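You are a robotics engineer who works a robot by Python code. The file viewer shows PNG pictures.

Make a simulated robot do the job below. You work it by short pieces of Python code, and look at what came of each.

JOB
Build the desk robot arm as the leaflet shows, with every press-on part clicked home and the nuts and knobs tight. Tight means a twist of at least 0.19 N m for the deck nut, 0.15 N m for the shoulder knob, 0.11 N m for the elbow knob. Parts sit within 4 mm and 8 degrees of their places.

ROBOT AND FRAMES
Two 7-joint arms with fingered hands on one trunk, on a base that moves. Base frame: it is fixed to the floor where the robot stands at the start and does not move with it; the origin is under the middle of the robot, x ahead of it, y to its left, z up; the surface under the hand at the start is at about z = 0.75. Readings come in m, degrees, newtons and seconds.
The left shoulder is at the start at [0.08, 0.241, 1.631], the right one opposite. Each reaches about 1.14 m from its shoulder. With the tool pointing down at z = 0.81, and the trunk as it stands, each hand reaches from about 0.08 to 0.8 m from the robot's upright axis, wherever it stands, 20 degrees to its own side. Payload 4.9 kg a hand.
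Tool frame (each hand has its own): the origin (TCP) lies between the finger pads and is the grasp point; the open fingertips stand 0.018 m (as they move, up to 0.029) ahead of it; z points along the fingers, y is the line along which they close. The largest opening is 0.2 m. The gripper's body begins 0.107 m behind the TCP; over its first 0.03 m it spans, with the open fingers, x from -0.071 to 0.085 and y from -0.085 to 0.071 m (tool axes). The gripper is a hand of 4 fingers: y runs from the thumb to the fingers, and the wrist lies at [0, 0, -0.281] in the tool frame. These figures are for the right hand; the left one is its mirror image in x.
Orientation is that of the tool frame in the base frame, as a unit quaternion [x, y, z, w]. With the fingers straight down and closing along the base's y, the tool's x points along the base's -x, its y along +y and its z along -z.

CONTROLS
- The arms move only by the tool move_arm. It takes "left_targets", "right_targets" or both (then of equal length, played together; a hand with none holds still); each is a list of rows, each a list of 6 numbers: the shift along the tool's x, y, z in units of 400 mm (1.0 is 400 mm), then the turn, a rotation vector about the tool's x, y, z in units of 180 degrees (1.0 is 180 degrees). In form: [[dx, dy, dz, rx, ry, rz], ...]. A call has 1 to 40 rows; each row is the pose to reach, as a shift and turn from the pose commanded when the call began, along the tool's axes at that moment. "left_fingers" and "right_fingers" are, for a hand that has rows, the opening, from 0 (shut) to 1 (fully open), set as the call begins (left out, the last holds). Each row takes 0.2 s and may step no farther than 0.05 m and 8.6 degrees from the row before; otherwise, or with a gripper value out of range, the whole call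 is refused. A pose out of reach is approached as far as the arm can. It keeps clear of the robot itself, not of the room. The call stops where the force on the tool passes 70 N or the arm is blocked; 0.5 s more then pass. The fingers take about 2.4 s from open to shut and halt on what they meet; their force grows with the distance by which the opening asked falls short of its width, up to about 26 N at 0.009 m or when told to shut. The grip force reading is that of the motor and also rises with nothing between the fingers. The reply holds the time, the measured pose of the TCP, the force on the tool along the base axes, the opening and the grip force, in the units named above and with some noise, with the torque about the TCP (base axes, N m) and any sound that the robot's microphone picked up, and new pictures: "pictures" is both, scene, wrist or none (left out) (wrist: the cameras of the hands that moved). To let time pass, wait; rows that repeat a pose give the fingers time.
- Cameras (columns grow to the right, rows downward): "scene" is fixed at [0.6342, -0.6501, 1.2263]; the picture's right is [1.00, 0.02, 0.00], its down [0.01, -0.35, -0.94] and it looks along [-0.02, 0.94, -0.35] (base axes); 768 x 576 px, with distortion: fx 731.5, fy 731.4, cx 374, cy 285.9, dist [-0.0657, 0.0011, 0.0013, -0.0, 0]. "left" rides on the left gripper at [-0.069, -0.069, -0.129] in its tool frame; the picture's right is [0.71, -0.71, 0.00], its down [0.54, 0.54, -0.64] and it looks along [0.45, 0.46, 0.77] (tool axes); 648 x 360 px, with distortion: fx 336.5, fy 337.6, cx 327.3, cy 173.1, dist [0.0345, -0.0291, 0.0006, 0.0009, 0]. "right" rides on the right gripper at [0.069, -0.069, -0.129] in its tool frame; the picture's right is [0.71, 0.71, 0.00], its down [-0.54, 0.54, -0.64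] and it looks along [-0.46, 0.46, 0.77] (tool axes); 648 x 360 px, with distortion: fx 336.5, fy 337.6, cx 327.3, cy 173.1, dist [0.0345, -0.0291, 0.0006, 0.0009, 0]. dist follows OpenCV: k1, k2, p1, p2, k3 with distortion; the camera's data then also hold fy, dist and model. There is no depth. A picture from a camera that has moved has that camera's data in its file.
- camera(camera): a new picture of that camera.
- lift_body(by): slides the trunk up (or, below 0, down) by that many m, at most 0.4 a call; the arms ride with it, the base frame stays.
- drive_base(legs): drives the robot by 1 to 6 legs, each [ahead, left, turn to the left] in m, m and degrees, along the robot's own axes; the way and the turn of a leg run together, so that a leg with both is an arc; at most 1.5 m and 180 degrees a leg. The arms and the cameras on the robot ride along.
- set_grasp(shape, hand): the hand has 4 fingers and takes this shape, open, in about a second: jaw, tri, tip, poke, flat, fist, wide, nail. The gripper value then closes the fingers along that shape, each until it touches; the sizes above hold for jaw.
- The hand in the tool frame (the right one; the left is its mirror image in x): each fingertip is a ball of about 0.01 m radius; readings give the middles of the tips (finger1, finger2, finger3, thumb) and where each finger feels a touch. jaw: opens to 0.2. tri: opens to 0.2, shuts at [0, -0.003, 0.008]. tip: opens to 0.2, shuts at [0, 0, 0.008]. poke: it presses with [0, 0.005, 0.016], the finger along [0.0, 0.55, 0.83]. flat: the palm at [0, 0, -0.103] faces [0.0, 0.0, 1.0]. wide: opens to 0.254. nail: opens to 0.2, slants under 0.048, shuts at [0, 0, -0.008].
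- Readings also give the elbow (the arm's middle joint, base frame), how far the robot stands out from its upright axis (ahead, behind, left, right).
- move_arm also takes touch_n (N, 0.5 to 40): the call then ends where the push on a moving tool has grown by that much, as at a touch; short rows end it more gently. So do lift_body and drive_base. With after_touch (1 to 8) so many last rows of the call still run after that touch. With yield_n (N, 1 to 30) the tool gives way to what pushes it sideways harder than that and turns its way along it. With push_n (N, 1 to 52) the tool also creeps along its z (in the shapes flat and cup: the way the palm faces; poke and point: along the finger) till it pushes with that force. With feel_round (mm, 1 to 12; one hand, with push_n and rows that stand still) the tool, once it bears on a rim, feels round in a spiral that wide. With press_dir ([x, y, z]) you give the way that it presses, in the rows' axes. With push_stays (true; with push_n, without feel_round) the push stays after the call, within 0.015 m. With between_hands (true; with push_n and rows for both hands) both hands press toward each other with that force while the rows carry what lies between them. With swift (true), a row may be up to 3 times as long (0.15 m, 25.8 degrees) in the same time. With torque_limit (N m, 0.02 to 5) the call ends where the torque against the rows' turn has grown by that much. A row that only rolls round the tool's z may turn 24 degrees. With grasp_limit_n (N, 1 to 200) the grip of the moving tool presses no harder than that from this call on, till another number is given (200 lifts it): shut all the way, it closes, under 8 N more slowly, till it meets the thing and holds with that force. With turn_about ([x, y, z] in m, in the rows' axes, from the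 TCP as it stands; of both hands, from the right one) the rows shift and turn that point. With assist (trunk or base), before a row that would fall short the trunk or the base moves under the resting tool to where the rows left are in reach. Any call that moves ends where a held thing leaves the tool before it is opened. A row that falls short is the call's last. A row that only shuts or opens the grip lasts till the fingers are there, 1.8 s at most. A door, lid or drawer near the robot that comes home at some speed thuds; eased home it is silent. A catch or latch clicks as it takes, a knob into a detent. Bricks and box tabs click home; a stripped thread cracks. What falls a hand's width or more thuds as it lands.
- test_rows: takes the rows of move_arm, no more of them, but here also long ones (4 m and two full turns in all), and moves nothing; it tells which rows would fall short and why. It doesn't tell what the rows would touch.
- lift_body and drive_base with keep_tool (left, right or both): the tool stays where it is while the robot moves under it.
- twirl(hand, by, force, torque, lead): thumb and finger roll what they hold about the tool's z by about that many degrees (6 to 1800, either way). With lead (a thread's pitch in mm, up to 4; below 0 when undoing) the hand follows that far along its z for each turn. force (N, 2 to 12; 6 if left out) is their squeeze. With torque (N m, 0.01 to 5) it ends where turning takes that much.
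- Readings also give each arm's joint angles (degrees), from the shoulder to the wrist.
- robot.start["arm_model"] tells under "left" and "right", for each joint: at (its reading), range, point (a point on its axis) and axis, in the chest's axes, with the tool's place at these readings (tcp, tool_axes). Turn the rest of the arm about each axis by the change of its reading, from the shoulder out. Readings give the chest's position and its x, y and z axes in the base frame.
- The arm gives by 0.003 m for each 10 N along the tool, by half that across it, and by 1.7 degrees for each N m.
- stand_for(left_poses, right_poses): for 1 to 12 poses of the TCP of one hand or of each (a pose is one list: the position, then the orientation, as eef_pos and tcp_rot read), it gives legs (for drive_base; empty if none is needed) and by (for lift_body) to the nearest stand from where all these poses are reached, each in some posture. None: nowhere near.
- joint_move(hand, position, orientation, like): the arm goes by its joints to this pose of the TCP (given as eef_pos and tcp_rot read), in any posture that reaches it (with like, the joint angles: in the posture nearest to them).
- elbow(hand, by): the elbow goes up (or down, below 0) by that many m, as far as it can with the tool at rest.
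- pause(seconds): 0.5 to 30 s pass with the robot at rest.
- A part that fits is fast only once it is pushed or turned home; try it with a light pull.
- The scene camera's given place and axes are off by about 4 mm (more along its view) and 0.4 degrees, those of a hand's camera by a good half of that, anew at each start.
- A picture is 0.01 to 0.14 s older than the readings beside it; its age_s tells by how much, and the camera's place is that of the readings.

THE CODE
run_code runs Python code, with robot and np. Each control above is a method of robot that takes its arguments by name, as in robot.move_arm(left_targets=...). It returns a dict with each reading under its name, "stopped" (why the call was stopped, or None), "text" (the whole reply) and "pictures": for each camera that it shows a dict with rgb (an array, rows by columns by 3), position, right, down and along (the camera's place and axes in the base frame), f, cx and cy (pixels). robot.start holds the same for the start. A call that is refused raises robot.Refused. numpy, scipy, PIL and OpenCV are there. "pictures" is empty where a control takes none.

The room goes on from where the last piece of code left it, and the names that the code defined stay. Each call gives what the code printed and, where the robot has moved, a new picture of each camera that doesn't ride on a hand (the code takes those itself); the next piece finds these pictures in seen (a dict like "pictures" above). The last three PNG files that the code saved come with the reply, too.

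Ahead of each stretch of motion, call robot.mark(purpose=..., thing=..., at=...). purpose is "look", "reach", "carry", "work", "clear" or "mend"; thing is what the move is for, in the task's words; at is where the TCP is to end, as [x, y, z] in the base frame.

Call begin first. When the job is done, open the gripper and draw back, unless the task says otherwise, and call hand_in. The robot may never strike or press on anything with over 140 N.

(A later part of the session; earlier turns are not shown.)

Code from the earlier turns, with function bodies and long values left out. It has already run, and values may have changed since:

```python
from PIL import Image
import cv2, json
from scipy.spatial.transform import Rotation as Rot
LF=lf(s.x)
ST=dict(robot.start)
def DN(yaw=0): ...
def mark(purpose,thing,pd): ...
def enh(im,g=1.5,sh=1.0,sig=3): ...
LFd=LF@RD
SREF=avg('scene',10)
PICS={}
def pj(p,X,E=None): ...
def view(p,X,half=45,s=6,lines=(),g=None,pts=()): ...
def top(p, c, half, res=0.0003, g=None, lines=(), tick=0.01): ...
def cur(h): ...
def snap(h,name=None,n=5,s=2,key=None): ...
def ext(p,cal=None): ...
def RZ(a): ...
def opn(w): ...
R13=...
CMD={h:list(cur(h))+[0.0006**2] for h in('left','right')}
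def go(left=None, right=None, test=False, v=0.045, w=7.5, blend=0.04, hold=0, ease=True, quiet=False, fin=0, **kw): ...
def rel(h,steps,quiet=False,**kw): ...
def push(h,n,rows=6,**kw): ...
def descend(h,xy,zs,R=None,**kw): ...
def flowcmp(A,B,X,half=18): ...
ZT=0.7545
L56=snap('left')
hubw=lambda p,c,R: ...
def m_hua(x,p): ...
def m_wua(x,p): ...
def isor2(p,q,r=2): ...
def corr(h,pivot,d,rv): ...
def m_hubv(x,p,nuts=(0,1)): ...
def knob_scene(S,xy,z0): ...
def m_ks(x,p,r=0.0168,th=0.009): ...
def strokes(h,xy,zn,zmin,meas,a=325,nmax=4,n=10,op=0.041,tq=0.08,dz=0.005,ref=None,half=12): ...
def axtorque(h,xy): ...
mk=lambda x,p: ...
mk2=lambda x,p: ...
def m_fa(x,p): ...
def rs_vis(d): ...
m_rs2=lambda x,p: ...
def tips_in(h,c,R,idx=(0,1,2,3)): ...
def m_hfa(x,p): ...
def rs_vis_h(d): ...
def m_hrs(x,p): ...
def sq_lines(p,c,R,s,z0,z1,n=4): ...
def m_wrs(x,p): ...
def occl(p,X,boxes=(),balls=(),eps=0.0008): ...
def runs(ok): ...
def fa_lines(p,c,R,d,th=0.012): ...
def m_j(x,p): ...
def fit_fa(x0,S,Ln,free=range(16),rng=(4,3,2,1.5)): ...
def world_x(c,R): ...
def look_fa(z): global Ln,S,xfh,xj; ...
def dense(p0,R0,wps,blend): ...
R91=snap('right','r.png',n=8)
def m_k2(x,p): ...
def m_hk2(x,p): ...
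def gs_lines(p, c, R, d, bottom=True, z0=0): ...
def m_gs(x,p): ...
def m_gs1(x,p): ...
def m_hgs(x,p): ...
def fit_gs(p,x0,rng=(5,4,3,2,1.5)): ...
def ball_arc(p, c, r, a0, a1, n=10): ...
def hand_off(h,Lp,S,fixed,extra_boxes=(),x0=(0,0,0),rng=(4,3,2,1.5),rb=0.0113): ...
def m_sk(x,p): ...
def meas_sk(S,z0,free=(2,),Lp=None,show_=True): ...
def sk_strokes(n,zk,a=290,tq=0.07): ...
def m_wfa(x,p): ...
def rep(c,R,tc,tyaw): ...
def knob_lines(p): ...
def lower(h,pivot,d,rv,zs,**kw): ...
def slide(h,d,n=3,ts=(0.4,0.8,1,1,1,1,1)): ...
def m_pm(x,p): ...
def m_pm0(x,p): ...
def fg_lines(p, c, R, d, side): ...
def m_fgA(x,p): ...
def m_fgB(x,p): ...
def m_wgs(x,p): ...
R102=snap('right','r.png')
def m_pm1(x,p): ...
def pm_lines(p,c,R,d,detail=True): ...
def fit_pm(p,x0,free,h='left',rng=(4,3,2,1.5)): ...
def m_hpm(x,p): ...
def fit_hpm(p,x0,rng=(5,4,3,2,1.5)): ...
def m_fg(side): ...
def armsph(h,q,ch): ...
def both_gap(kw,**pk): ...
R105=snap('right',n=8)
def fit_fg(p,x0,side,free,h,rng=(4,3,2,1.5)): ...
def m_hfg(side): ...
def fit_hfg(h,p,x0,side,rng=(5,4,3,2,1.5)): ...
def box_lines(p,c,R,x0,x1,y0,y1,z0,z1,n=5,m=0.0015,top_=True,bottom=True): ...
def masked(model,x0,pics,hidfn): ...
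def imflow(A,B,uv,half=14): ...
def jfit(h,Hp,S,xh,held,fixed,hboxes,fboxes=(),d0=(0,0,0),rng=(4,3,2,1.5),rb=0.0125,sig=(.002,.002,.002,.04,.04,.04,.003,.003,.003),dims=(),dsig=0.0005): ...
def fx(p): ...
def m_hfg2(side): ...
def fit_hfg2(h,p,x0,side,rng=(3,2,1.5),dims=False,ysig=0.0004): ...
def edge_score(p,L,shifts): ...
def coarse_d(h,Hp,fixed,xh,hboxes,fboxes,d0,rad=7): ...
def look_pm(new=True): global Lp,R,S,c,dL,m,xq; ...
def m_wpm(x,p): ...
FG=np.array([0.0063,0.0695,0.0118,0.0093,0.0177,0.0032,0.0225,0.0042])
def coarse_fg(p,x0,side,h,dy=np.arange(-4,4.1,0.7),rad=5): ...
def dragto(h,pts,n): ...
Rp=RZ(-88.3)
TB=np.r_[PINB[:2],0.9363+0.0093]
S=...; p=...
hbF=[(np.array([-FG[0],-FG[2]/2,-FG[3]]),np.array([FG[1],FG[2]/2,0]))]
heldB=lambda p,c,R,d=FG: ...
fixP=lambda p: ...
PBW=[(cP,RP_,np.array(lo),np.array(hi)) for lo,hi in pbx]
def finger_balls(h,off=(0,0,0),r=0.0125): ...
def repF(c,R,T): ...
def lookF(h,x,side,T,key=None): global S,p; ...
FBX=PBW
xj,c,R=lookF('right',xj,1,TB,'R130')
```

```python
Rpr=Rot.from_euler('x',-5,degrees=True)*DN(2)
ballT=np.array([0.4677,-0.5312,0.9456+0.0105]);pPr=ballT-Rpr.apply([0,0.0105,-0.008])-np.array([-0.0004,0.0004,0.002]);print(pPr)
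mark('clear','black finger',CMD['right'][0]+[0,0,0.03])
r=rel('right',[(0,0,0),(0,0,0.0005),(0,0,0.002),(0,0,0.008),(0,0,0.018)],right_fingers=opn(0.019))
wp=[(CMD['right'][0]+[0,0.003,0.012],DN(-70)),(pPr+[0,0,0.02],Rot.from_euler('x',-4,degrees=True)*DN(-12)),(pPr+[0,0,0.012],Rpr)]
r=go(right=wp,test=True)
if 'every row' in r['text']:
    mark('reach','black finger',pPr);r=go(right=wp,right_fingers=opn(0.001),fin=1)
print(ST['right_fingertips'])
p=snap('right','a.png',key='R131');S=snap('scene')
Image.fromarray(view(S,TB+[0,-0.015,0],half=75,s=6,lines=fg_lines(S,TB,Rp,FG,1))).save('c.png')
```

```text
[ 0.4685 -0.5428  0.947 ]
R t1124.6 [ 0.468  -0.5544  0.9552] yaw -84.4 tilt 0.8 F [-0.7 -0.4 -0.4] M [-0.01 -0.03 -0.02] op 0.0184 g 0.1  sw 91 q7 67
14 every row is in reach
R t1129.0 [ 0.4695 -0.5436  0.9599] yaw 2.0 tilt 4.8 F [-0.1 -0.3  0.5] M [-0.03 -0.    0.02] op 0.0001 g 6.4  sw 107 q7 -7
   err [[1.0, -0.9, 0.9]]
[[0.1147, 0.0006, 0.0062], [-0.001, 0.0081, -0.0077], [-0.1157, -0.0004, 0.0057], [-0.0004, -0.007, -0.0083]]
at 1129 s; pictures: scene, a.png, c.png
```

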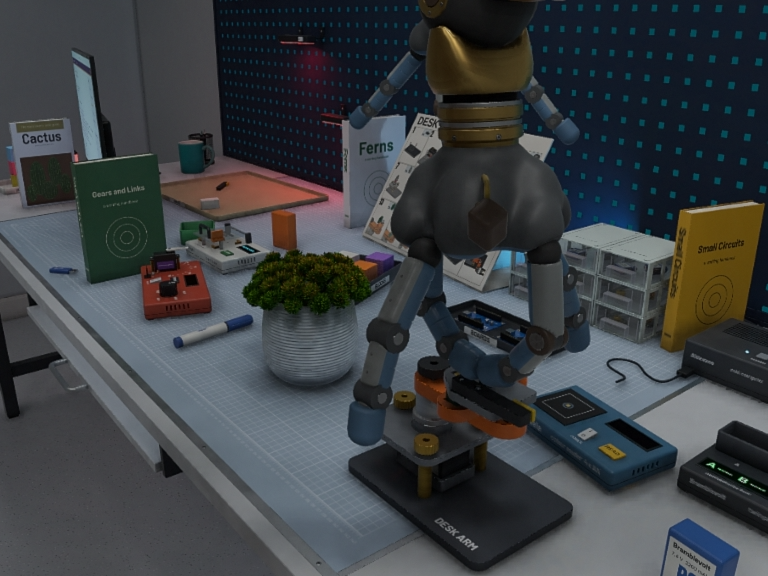

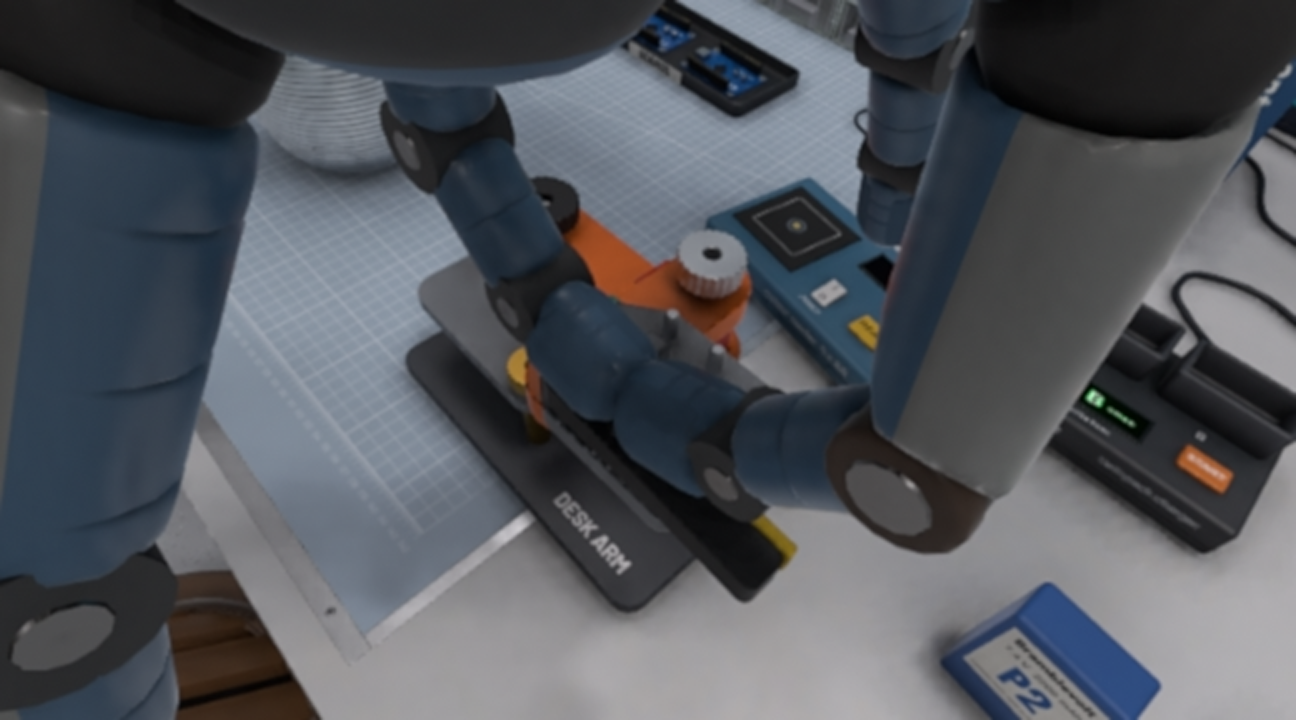

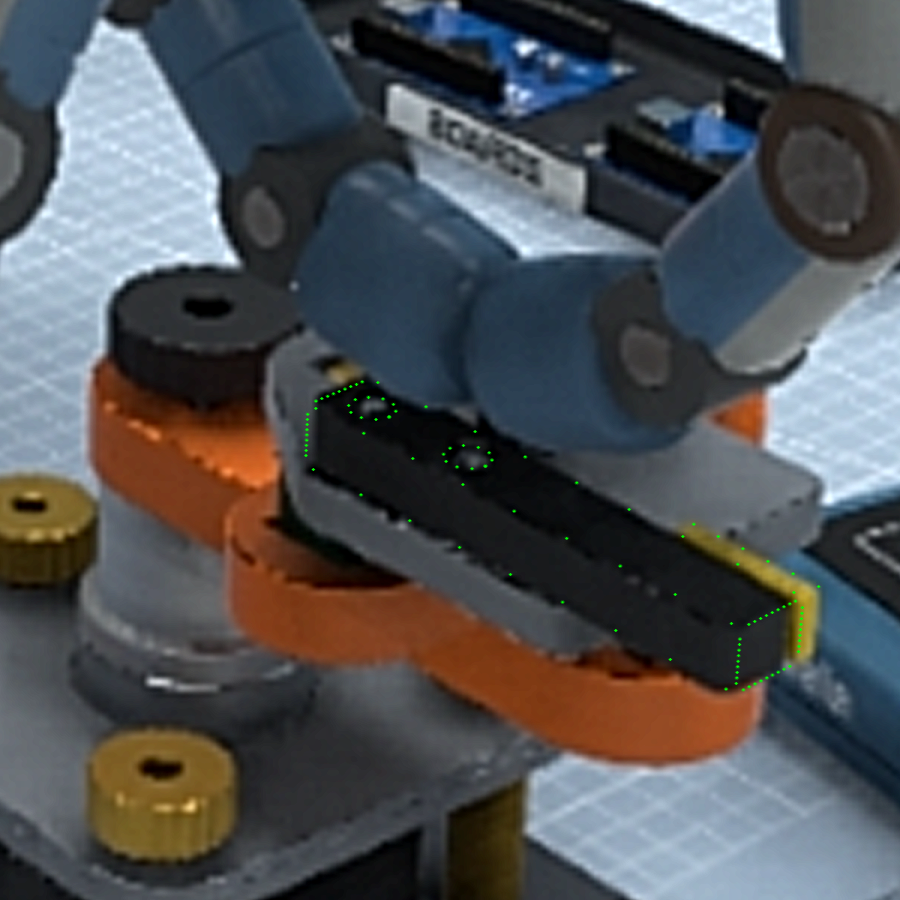

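```python
mark('work','black finger',(0.4675,-0.5402,0.946))
r=descend('right',(0.4672,-0.5402),[0.957,0.954,0.951,0.949,0.9475,0.946,0.945,0.944,0.943],touch_n=3)
print(ST['right_fingertips'],ST['right_force'])
```

```text
STOPPED: stopped in row 7 (right hand): the force on the tool changed by as much as was asked; the commanded pose now lies on the row's line, as far along as the tool got
R t1130.9 [ 0.4662 -0.5409  0.9484] yaw 2.0 tilt 4.8 F [-0.6 -0.6  0.5] M [ 0.05 -0.02  0.  ] op 0.0001 g 6.1  sw 107 q7 -7
[[0.1147, 0.0006, 0.0062], [0.0003, 0.0069, -0.0083], [-0.1157, -0.0004, 0.0057], [-0.0004, -0.007, -0.0083]] [-0.1, -0.8, 0.5]
at 1131 s; pictures: scene
```

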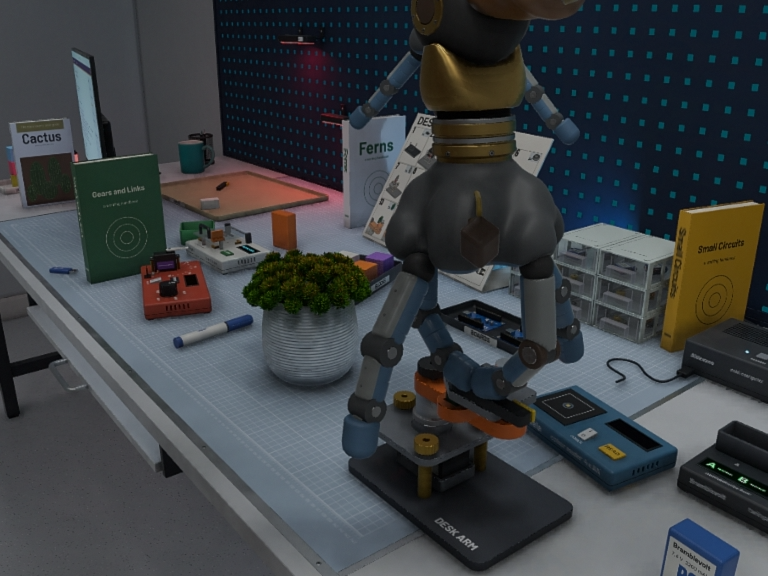

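```python
r=push('right',8,rows=8)
print(r['text'][:1200])
print(ST['right_fingertips'])
S=snap('scene');Image.fromarray(view(S,TB+[0,-0.015,0],half=75,s=6,lines=fg_lines(S,TB,Rp,FG,1))).save('c.png')
```

```text
R t1132.6 [ 0.4663 -0.5389  0.9466] yaw 2.0 tilt 4.6 F [-0.5 -0.   5.9] M [ 0.04 -0.01  0.03] op 0.0001 g 5.9  sw 107 q7 -7
   F now [-0.2 -0.4  7.5]
t: 1132.6
left_eef_pos: [0.7208, 0.325, 1.07]
left_tcp_rot: [0.188, 0.982, 0.0, -0.001]
left_force: [0.1, -0.6, 0.6]
left_mean force: [-0.06, -0.14, 0.02]
left_moment: [0.0, -0.01, 0.01]
left_opening: 0.0277
left_grip_force: 0.0
left_shape: tip
left_fingertips: [[-0.1431, 0.0005, -0.0098], [-0.0001, 0.0221, 0.0076], [0.1434, 0.0001, -0.0124], [0.0004, -0.0239, 0.008]]
left_joint angles: [52.4, 108.6, -114.4, 110.8, 100.0, -61.3, 97.9]
left_elbow: [0.3762, 0.4658, 1.5456]
right_eef_pos: [0.7009, -0.1336, 0.9468]
right_tcp_rot: [-0.344, 0.938, -0.039, 0.013]
right_force: [0.1, -0.4, 7.5]
right_mean force: [-0.36, -0.33, 5.93]
right_moment: [0.04, 0.02, 0.03]
right_opening: 0.0001
right_grip_force: 5.9
right_shape: nail
right_fingertips: [[0.1147, 0.0006, 0.0062], [0.0011, 0.0065, -0.0078], [-0.1157, -0.0004, 0.0057], [-0.0004, -0.007, -0.0083]]
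right_joint angles: [35.4, 91.0, -121.2, 132.2, 67.9, -71.5, -6.7]
right_elbow: [0.8551, -0.4515, 1.4071]
right joints allow a turn about the tool's z of: [200.0, -180.0]
trunk travel left (down, up): [-0.437, 0.403]
robot x, y, heading: [0.2448, -0.1963, 22.3]
stands out: [0.756, 0.3, 0.652, 0.557]
chest position: [0.2513, -0.1888, 1.4184]
ch
[[0.1147, 0.0006, 0.0062], [0.0011, 0.0065, -0.0078], [-0.1157, -0.0004, 0.0057], [-0.0004, -0.007, -0.0083]]
at 1133 s; pictures: scene, c.png
```

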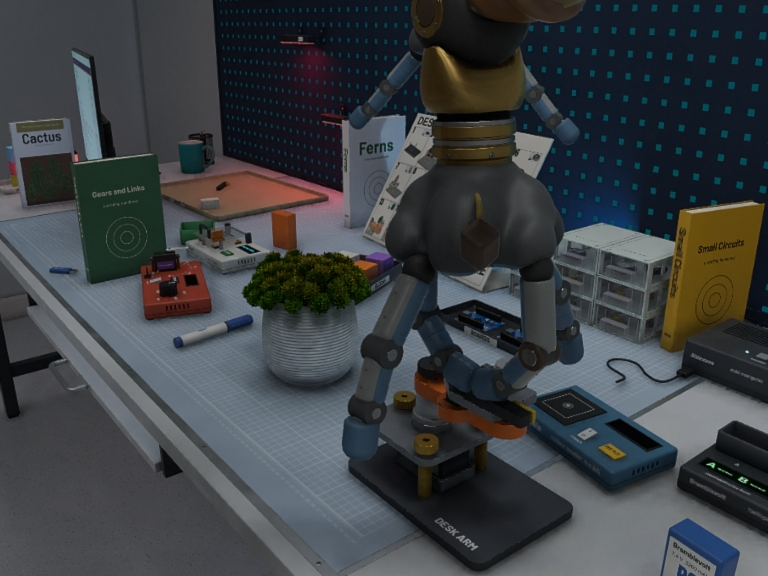

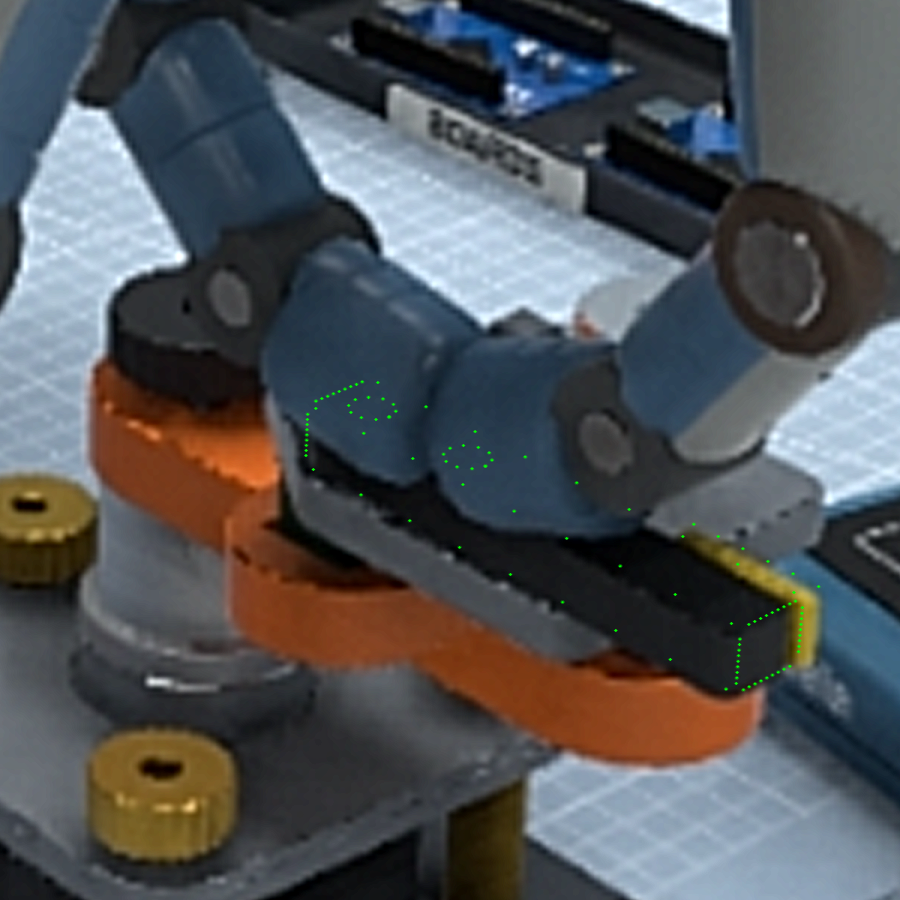

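```python
print(CMD['right'][0])
r=rel('right',[(0.0004,0,-0.0005),(0.0008,0,-0.001),(0.001,0,-0.0015),(0.001,0,-0.0015),(0.001,0,-0.0015)],touch_n=6)
print(ST['right_fingertips'],ST['right_force'])
S=snap('scene');Image.fromarray(view(S,TB+[0.04,0,-0.08],half=150,s=3)).save('c.png')
print(flowcmp(SREF,S,0))
```

```text
[ 0.4663 -0.5388  0.9444]
R t1133.8 [ 0.4664 -0.539   0.9462] yaw 2.0 tilt 4.6 F [-1.3  0.  10. ] M [0.07 0.01 0.01] op 0.0001 g 5.8  sw 107 q7 -7
[[0.1147, 0.0006, 0.0062], [0.0011, 0.0065, -0.0078], [-0.1157, -0.0004, 0.0057], [-0.0004, -0.007, -0.0083]] [-0.7, -0.6, 10.0]
Traceback (most recent call last):
  File "code405", line 5, in <module>
    print(flowcmp(SREF,S,0))
          ~~~~~~~^^^^^^^^^^
  File "code95", line 4, in flowcmp
    a=cv2.cvtColor(A['rgb'],cv2.COLOR_RGB2GRAY).astype('f4')[c[1]-half:c[1]+half,c[0]-half:c[0]+half]
                                                             ~^^^
IndexError: invalid index to scalar variable.
at 1134 s; pictures: scene, c.png
```

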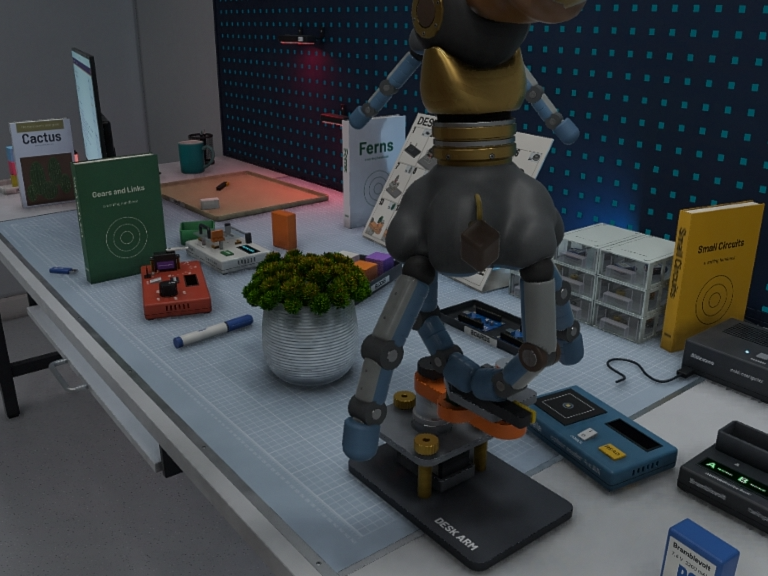

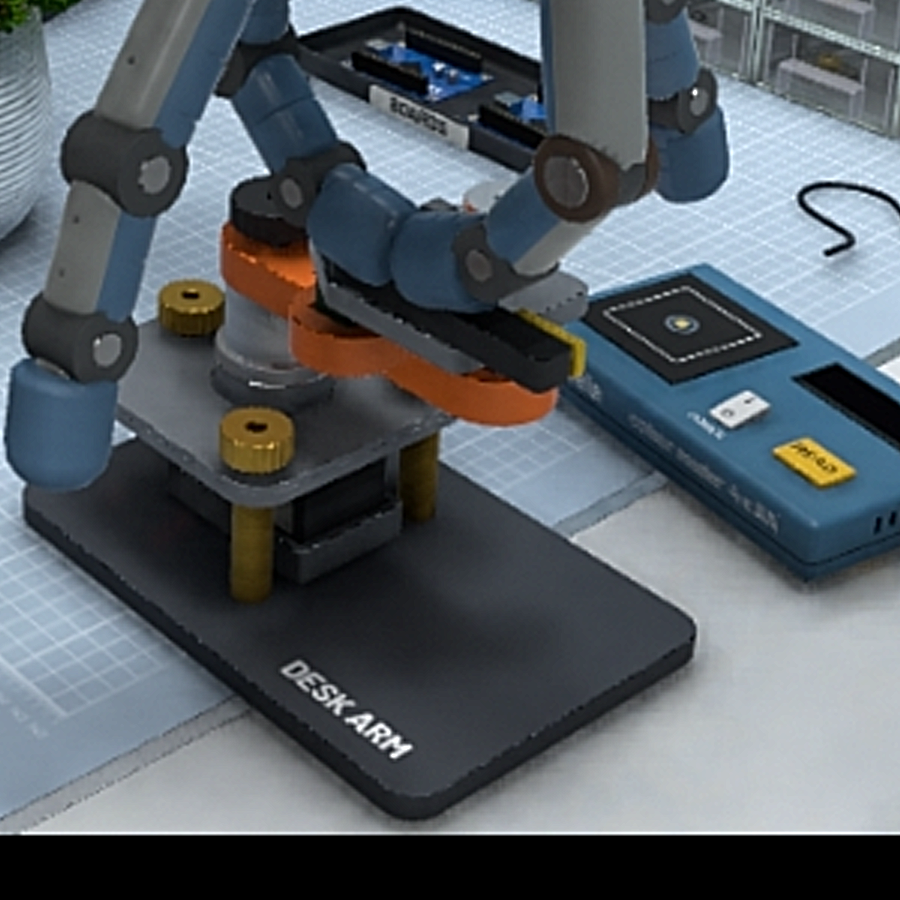

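```python
print(type(LF),LF if not hasattr(LF,'shape') or np.size(LF)<30 else np.shape(LF),LFd if np.size(LFd)<30 else '')
for f in['leaf.png','L3.png','L4.png']: print(f,Image.open(f).size)
ims=[cv2.resize(PICS[k]['rgb'][::-1,::-1],None,fx=0.6,fy=0.6) for k in['L0','L1','L2','L3','L4','L5','L6','L7','L8','L9','R0','R1','R2','R3','R4','L10']]
Image.fromarray(np.vstack([np.hstack(ims[i*4:i*4+4]) for i in range(4)])).save('a.png')
Image.open('leaf.png').save('b.png')
```

```text
<class 'numpy.ndarray'> [[0.5789 0.9917 0.752 ]
 [0.8054 0.6096 0.752 ]
 [0.9246 0.6803 1.0206]
 [0.6981 1.0623 1.0206]] [[ 1.0693  0.4186  0.752 ]
 [ 1.0099 -0.0216  0.752 ]
 [ 1.1472 -0.0401  1.0206]
 [ 1.2065  0.4001  1.0206]]
leaf.png (1260, 1200)
L3.png (1944, 1080)
L4.png (1944, 1080)
at 1134 s; pictures: a.png, b.png
```

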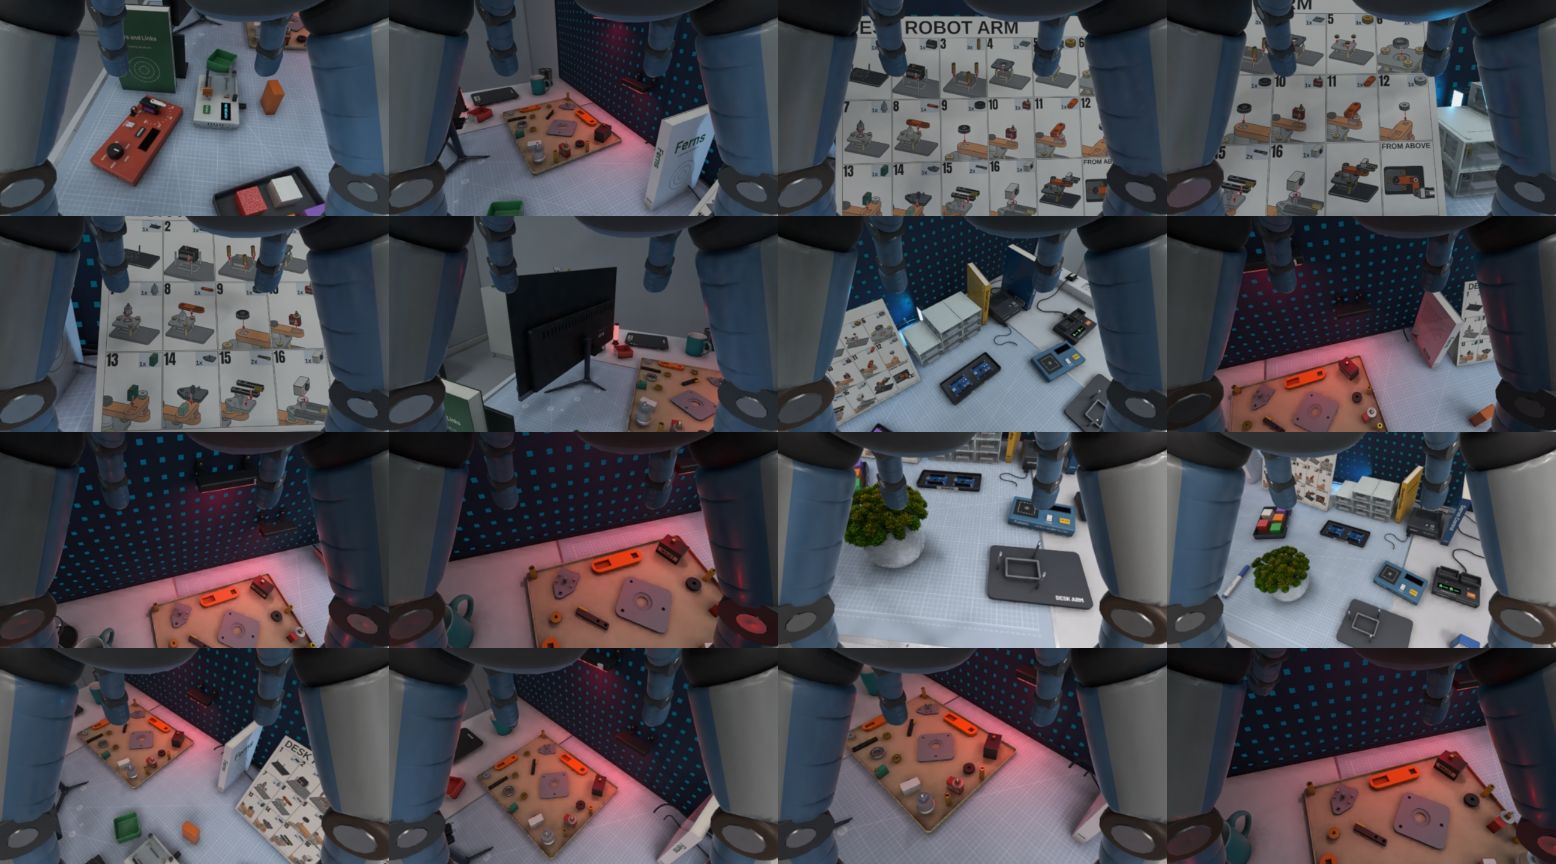

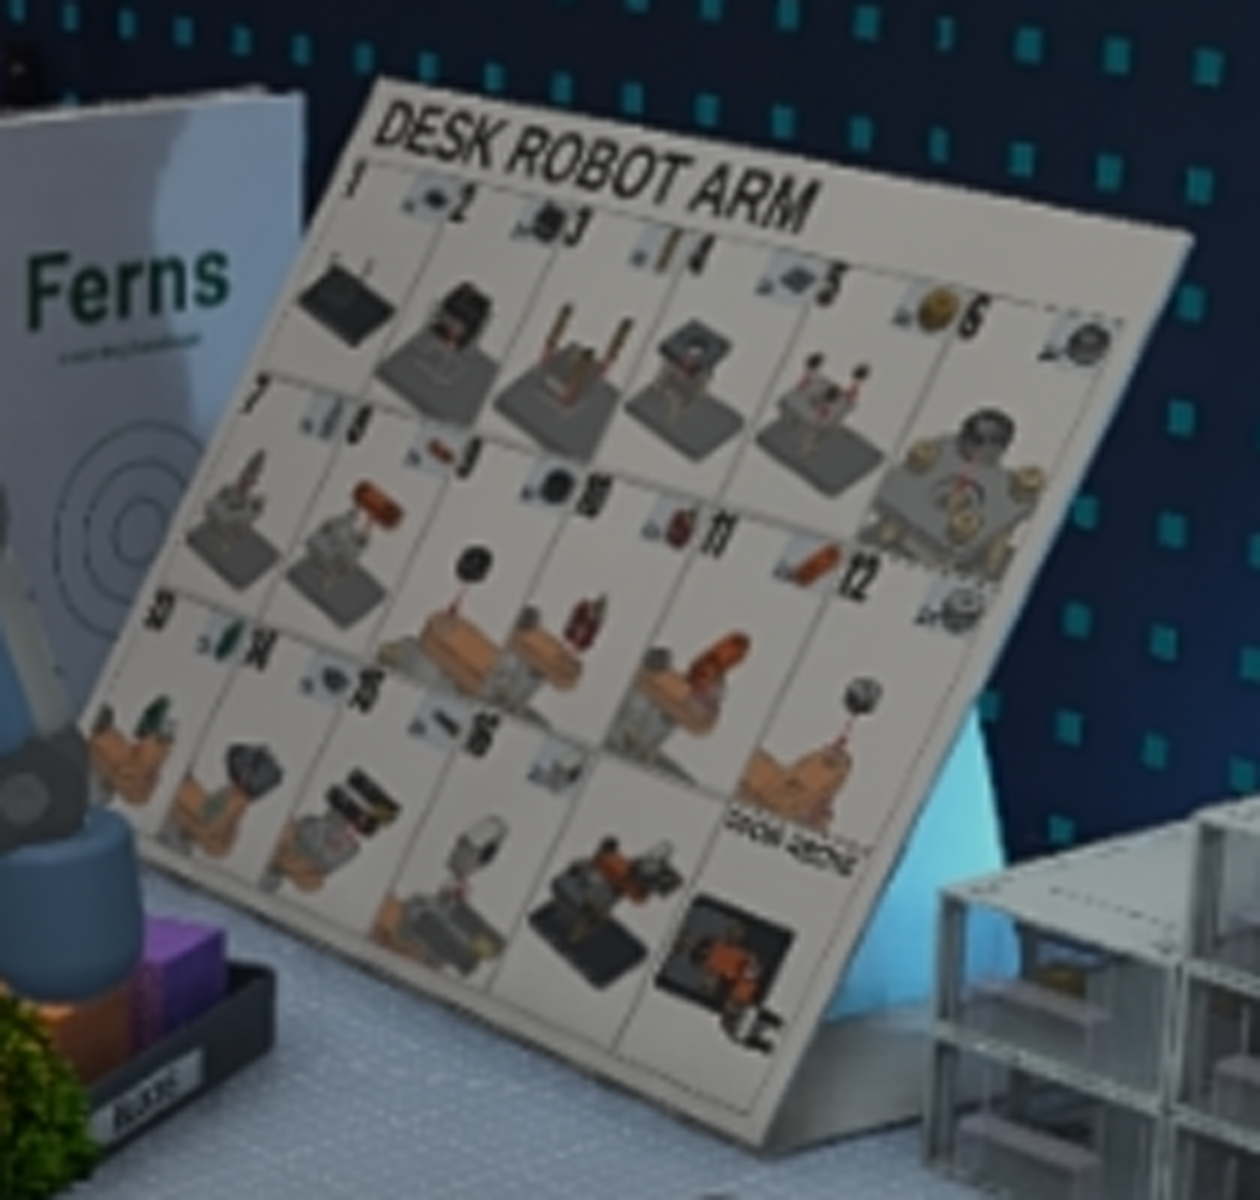

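```python
a=np.ascontiguousarray(PICS['L4']['rgb'][::-1,::-1])[215:360,160:560]
Image.fromarray(enh(cv2.resize(a,None,fx=4.5,fy=4.5,interpolation=cv2.INTER_CUBIC),1.6,0.7,3)).save('a.png')
a=np.ascontiguousarray(PICS['L3']['rgb'][::-1,::-1])[225:360,70:470]
Image.fromarray(enh(cv2.resize(a,None,fx=4.5,fy=4.5,interpolation=cv2.INTER_CUBIC),1.6,0.7,3)).save('b.png')
for X in[(0.484,-0.546,0.762),(0.618,-0.546,0.762),(0.512,-0.432,0.825)]: print(flowcmp(PICS['S127'],S,X))
```

```text
(array([ 0.08, -0.07], dtype=float32), 0.994)
(array([-0.36, -0.01], dtype=float32), 0.989)
(array([0.02, 0.  ], dtype=float32), 0.982)
at 1134 s; pictures: a.png, b.png
```

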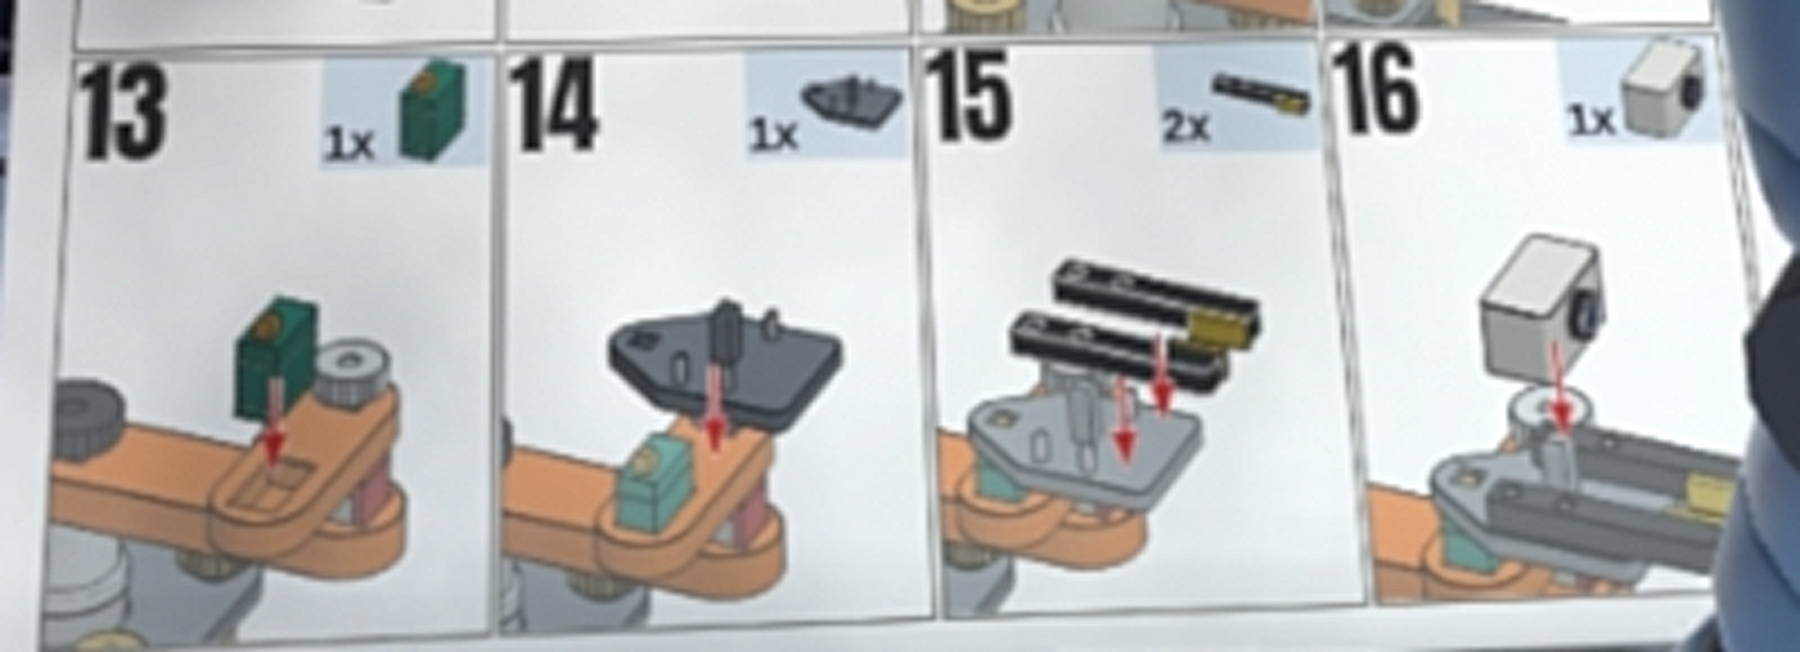

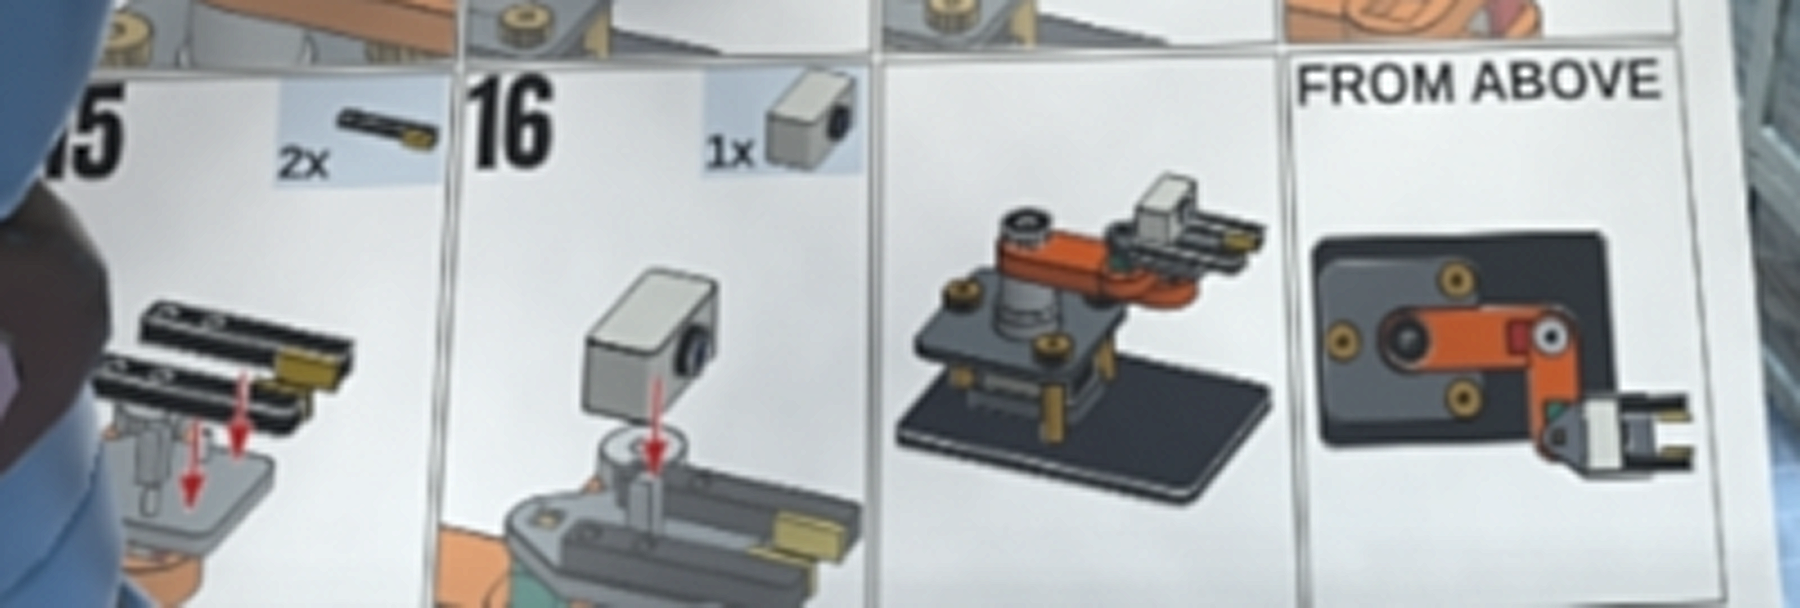

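```python
r=rel('right',[(0,0,-0.0005),(0,0,-0.001),(0,0,-0.0014),(0,0,-0.0014),(0,0,-0.0014)],touch_n=5)
print(ST['right_force'])
S=snap('scene')
for X in[(0.484,-0.546,0.762),(0.618,-0.546,0.762),(0.512,-0.432,0.825)]: print(flowcmp(PICS['S127'],S,X))
```

```text
R t1135.0 [ 0.4658 -0.5404  0.9455] yaw 2.1 tilt 4.7 F [-2.  -0.1 12.9] M [0.08 0.01 0.  ] op 0.0001 g 6.0  sw 107 q7 -7
[-1.9, -0.7, 13.8]
(array([ 0.08, -0.07], dtype=float32), 0.993)
(array([-0.38, -0.03], dtype=float32), 0.988)
(array([0.01, 0.02], dtype=float32), 0.983)
at 1135 s; pictures: scene
```

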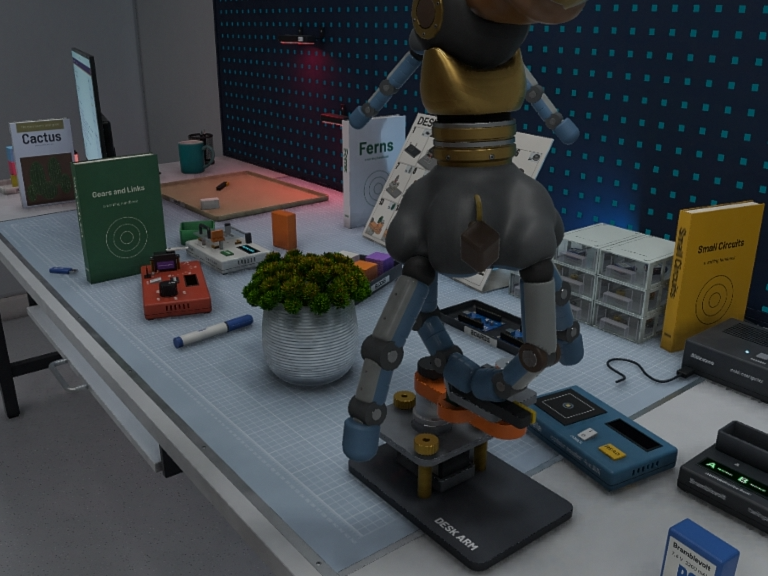

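```python
import linecache
def tv(p,c,half,res): return top(p,c,half,res)
ims=[top(R102,(0.9,0.9,0.765),0.2,0.0005,tick=0.02),top(R105,(0.9,0.9,0.765),0.2,0.0005,tick=0.02)]
Image.fromarray(np.hstack(ims)).save('a.png')
cands={k:v for k,v in globals().items() if isinstance(v,dict) and 'rgb' in v and 'position' in v}
Xc=np.array([0.862,0.82,0.77]);L=[]
for k,q in cands.items():
    try:
        o=ext(q)[1];u=pj(q,Xc[None])[0];dv=Xc-o
        if 30<u[0]<620 and 30<u[1]<340 and np.linalg.norm(dv)<0.42 and q.get('cam')!='scene': L.append((round(np.linalg.norm(dv),3),k,round(np.degrees(np.arctan2(-dv[1],-dv[0]))),round(np.degrees(np.arcsin(-dv[2]/np.linalg.norm(dv)))),u.round().tolist()))
    except Exception as e: pass
L.sort();print(L[:24])
ims=[view(cands[l[1]],Xc,half=0.04*337/l[0],s=300/(2*0.04*337/l[0]))[:299,:299] for l in L[:18]]
for im,l in zip(ims,L): pass
ims=[cv2.putText(np.ascontiguousarray(im),l[1],(4,16),0,.5,(255,255,0),1) for im,l in zip(ims,L)]
while len(ims)<18: ims.append(ims[0]*0)
Image.fromarray(np.vstack([np.hstack(ims[i*6:i*6+6]) for i in range(3)])).save('b.png')
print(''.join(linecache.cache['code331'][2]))
```

```text
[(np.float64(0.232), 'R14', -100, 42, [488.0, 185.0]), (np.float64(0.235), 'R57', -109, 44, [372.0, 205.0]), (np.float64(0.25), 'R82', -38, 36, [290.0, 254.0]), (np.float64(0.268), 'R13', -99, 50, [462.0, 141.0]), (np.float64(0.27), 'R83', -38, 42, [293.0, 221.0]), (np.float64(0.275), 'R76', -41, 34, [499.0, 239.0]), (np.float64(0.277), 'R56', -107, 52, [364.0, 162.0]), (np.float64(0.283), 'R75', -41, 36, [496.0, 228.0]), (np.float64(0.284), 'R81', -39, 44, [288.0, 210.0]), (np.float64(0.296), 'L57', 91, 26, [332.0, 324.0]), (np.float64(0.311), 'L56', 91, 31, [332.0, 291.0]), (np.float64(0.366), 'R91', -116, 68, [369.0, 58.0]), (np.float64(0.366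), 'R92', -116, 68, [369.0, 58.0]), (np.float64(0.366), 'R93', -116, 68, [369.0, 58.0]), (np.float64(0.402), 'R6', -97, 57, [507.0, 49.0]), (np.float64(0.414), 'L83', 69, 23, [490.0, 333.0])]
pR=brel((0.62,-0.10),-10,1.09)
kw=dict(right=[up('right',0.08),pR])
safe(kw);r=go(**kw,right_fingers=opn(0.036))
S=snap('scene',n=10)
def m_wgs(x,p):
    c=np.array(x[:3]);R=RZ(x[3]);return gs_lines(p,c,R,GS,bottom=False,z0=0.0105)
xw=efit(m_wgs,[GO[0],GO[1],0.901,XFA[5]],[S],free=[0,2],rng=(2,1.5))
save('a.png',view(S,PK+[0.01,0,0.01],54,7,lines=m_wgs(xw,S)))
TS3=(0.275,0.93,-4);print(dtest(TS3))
at 1135 s; pictures: a.png, b.png
```

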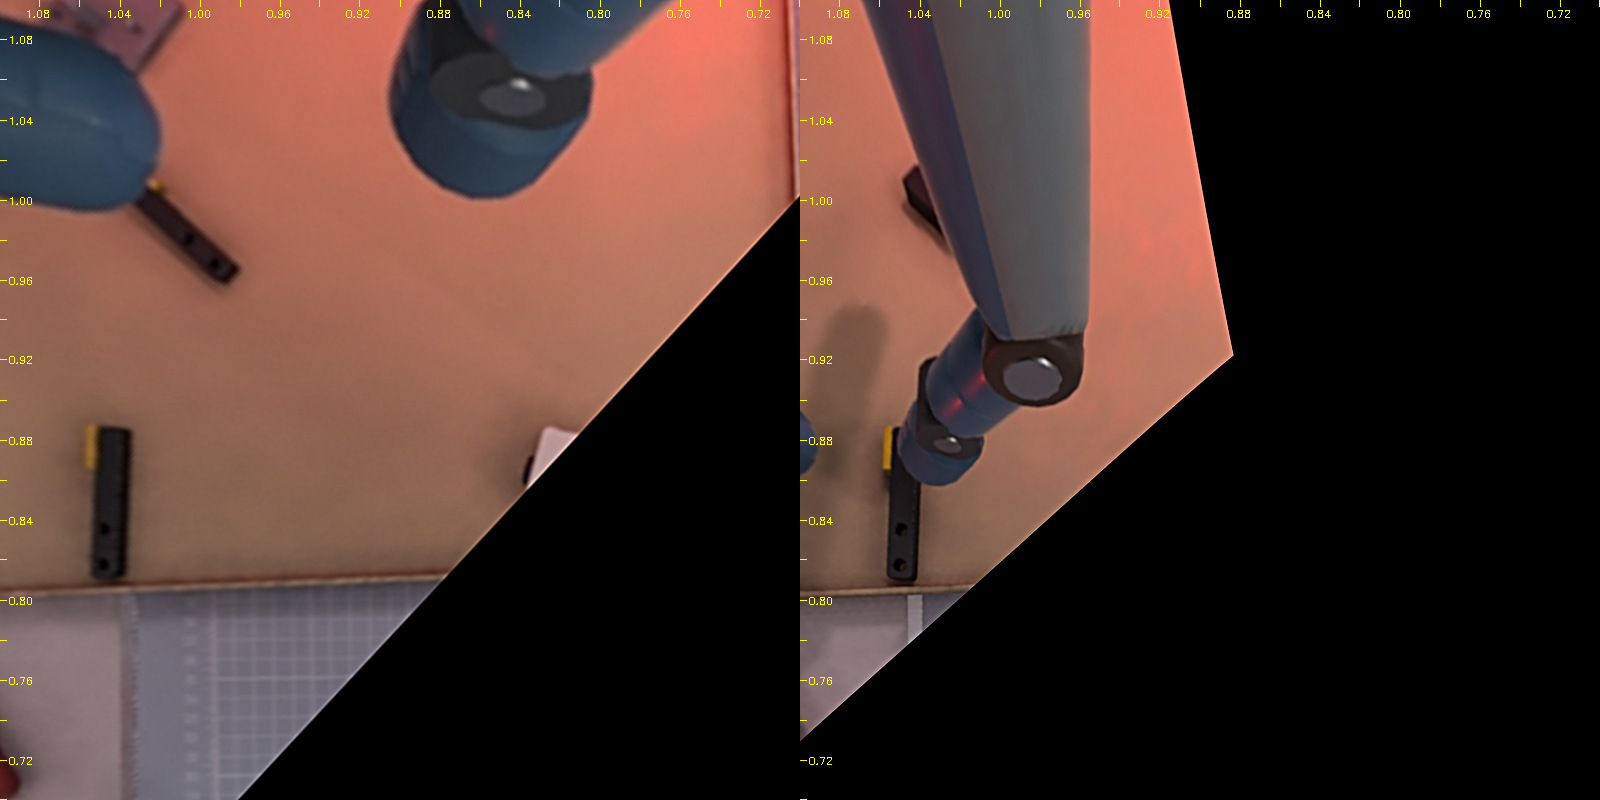

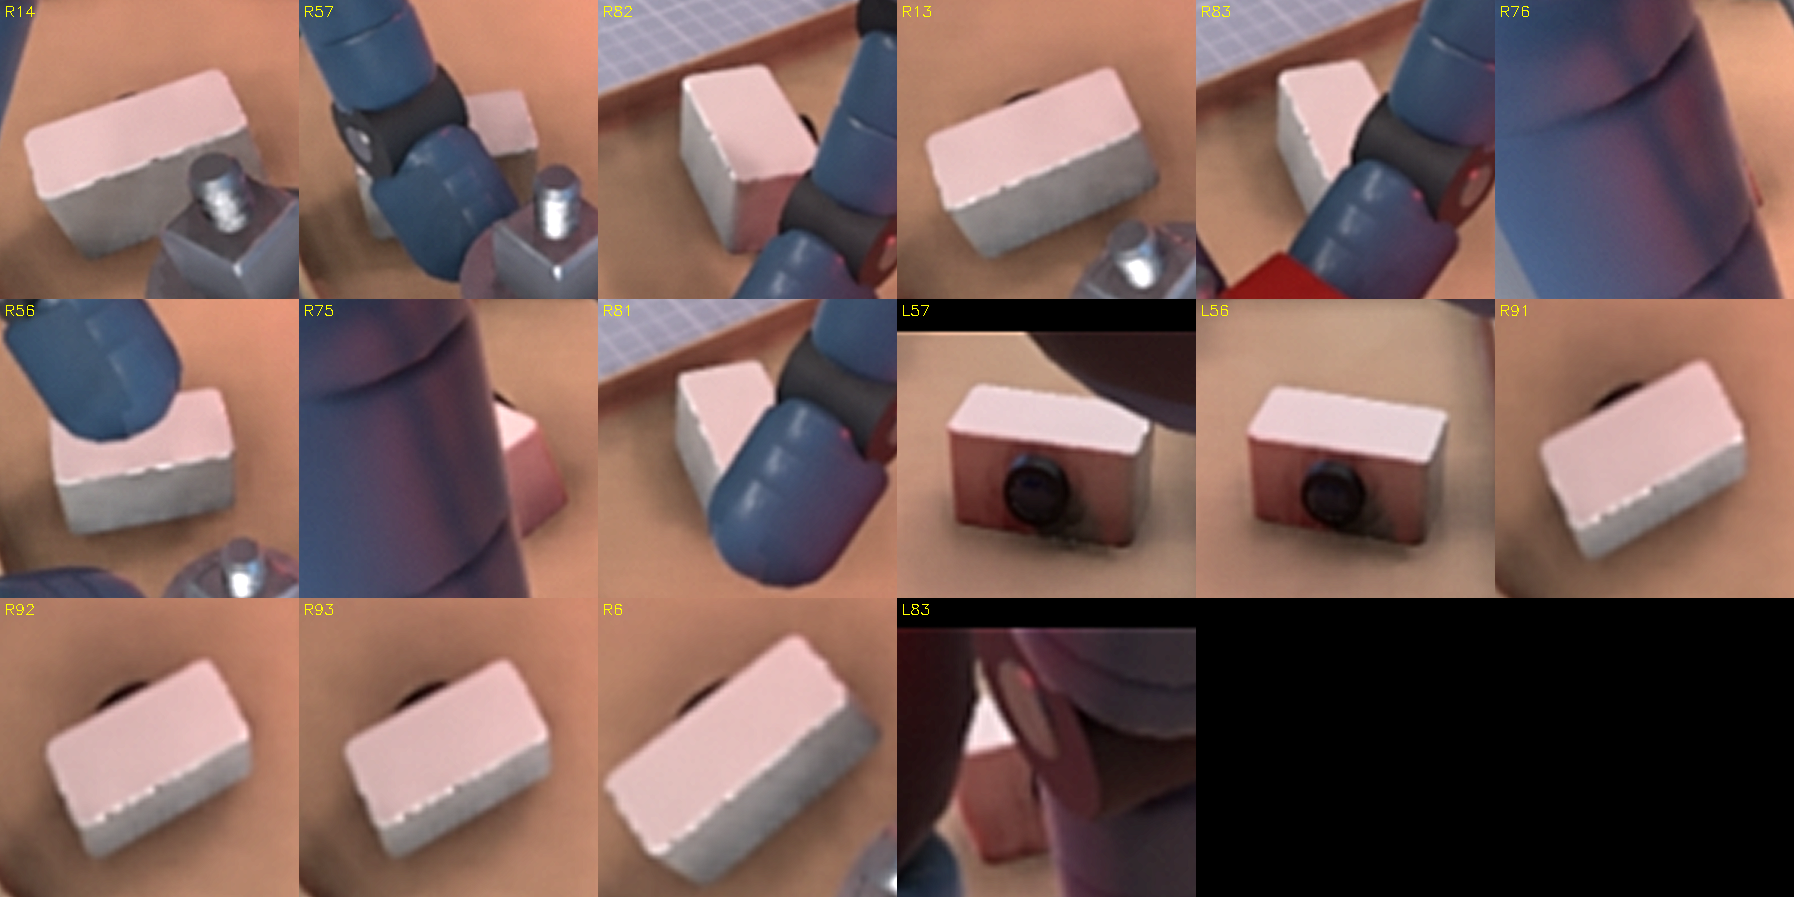

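```python
def cam_lines(p,c,R,d):
    # origin: bottom centre; x toward the lens
    a,b,hh=d[:3];L=box_lines(p,c,R,-a/2,a/2,-b/2,b/2,0,hh,n=8,m=0.002)
    return [c+R.apply(l) for l in L]
m_cam=lambda x,p:cam_lines(p,np.array(x[:3]),RZ(x[3]),x[4:7])
x0=np.array([0.862,0.82,ZT,76,0.021,0.046,0.026])
for q in[R91,L56,R13]:
    pass
Image.fromarray(np.hstack([view(q,(0.862,0.82,0.768),half=50,s=6,lines=m_cam(x0,q)) for q in[R91,L56,R13]])).save('a.png')
```

```text
at 1135 s; pictures: a.png
```

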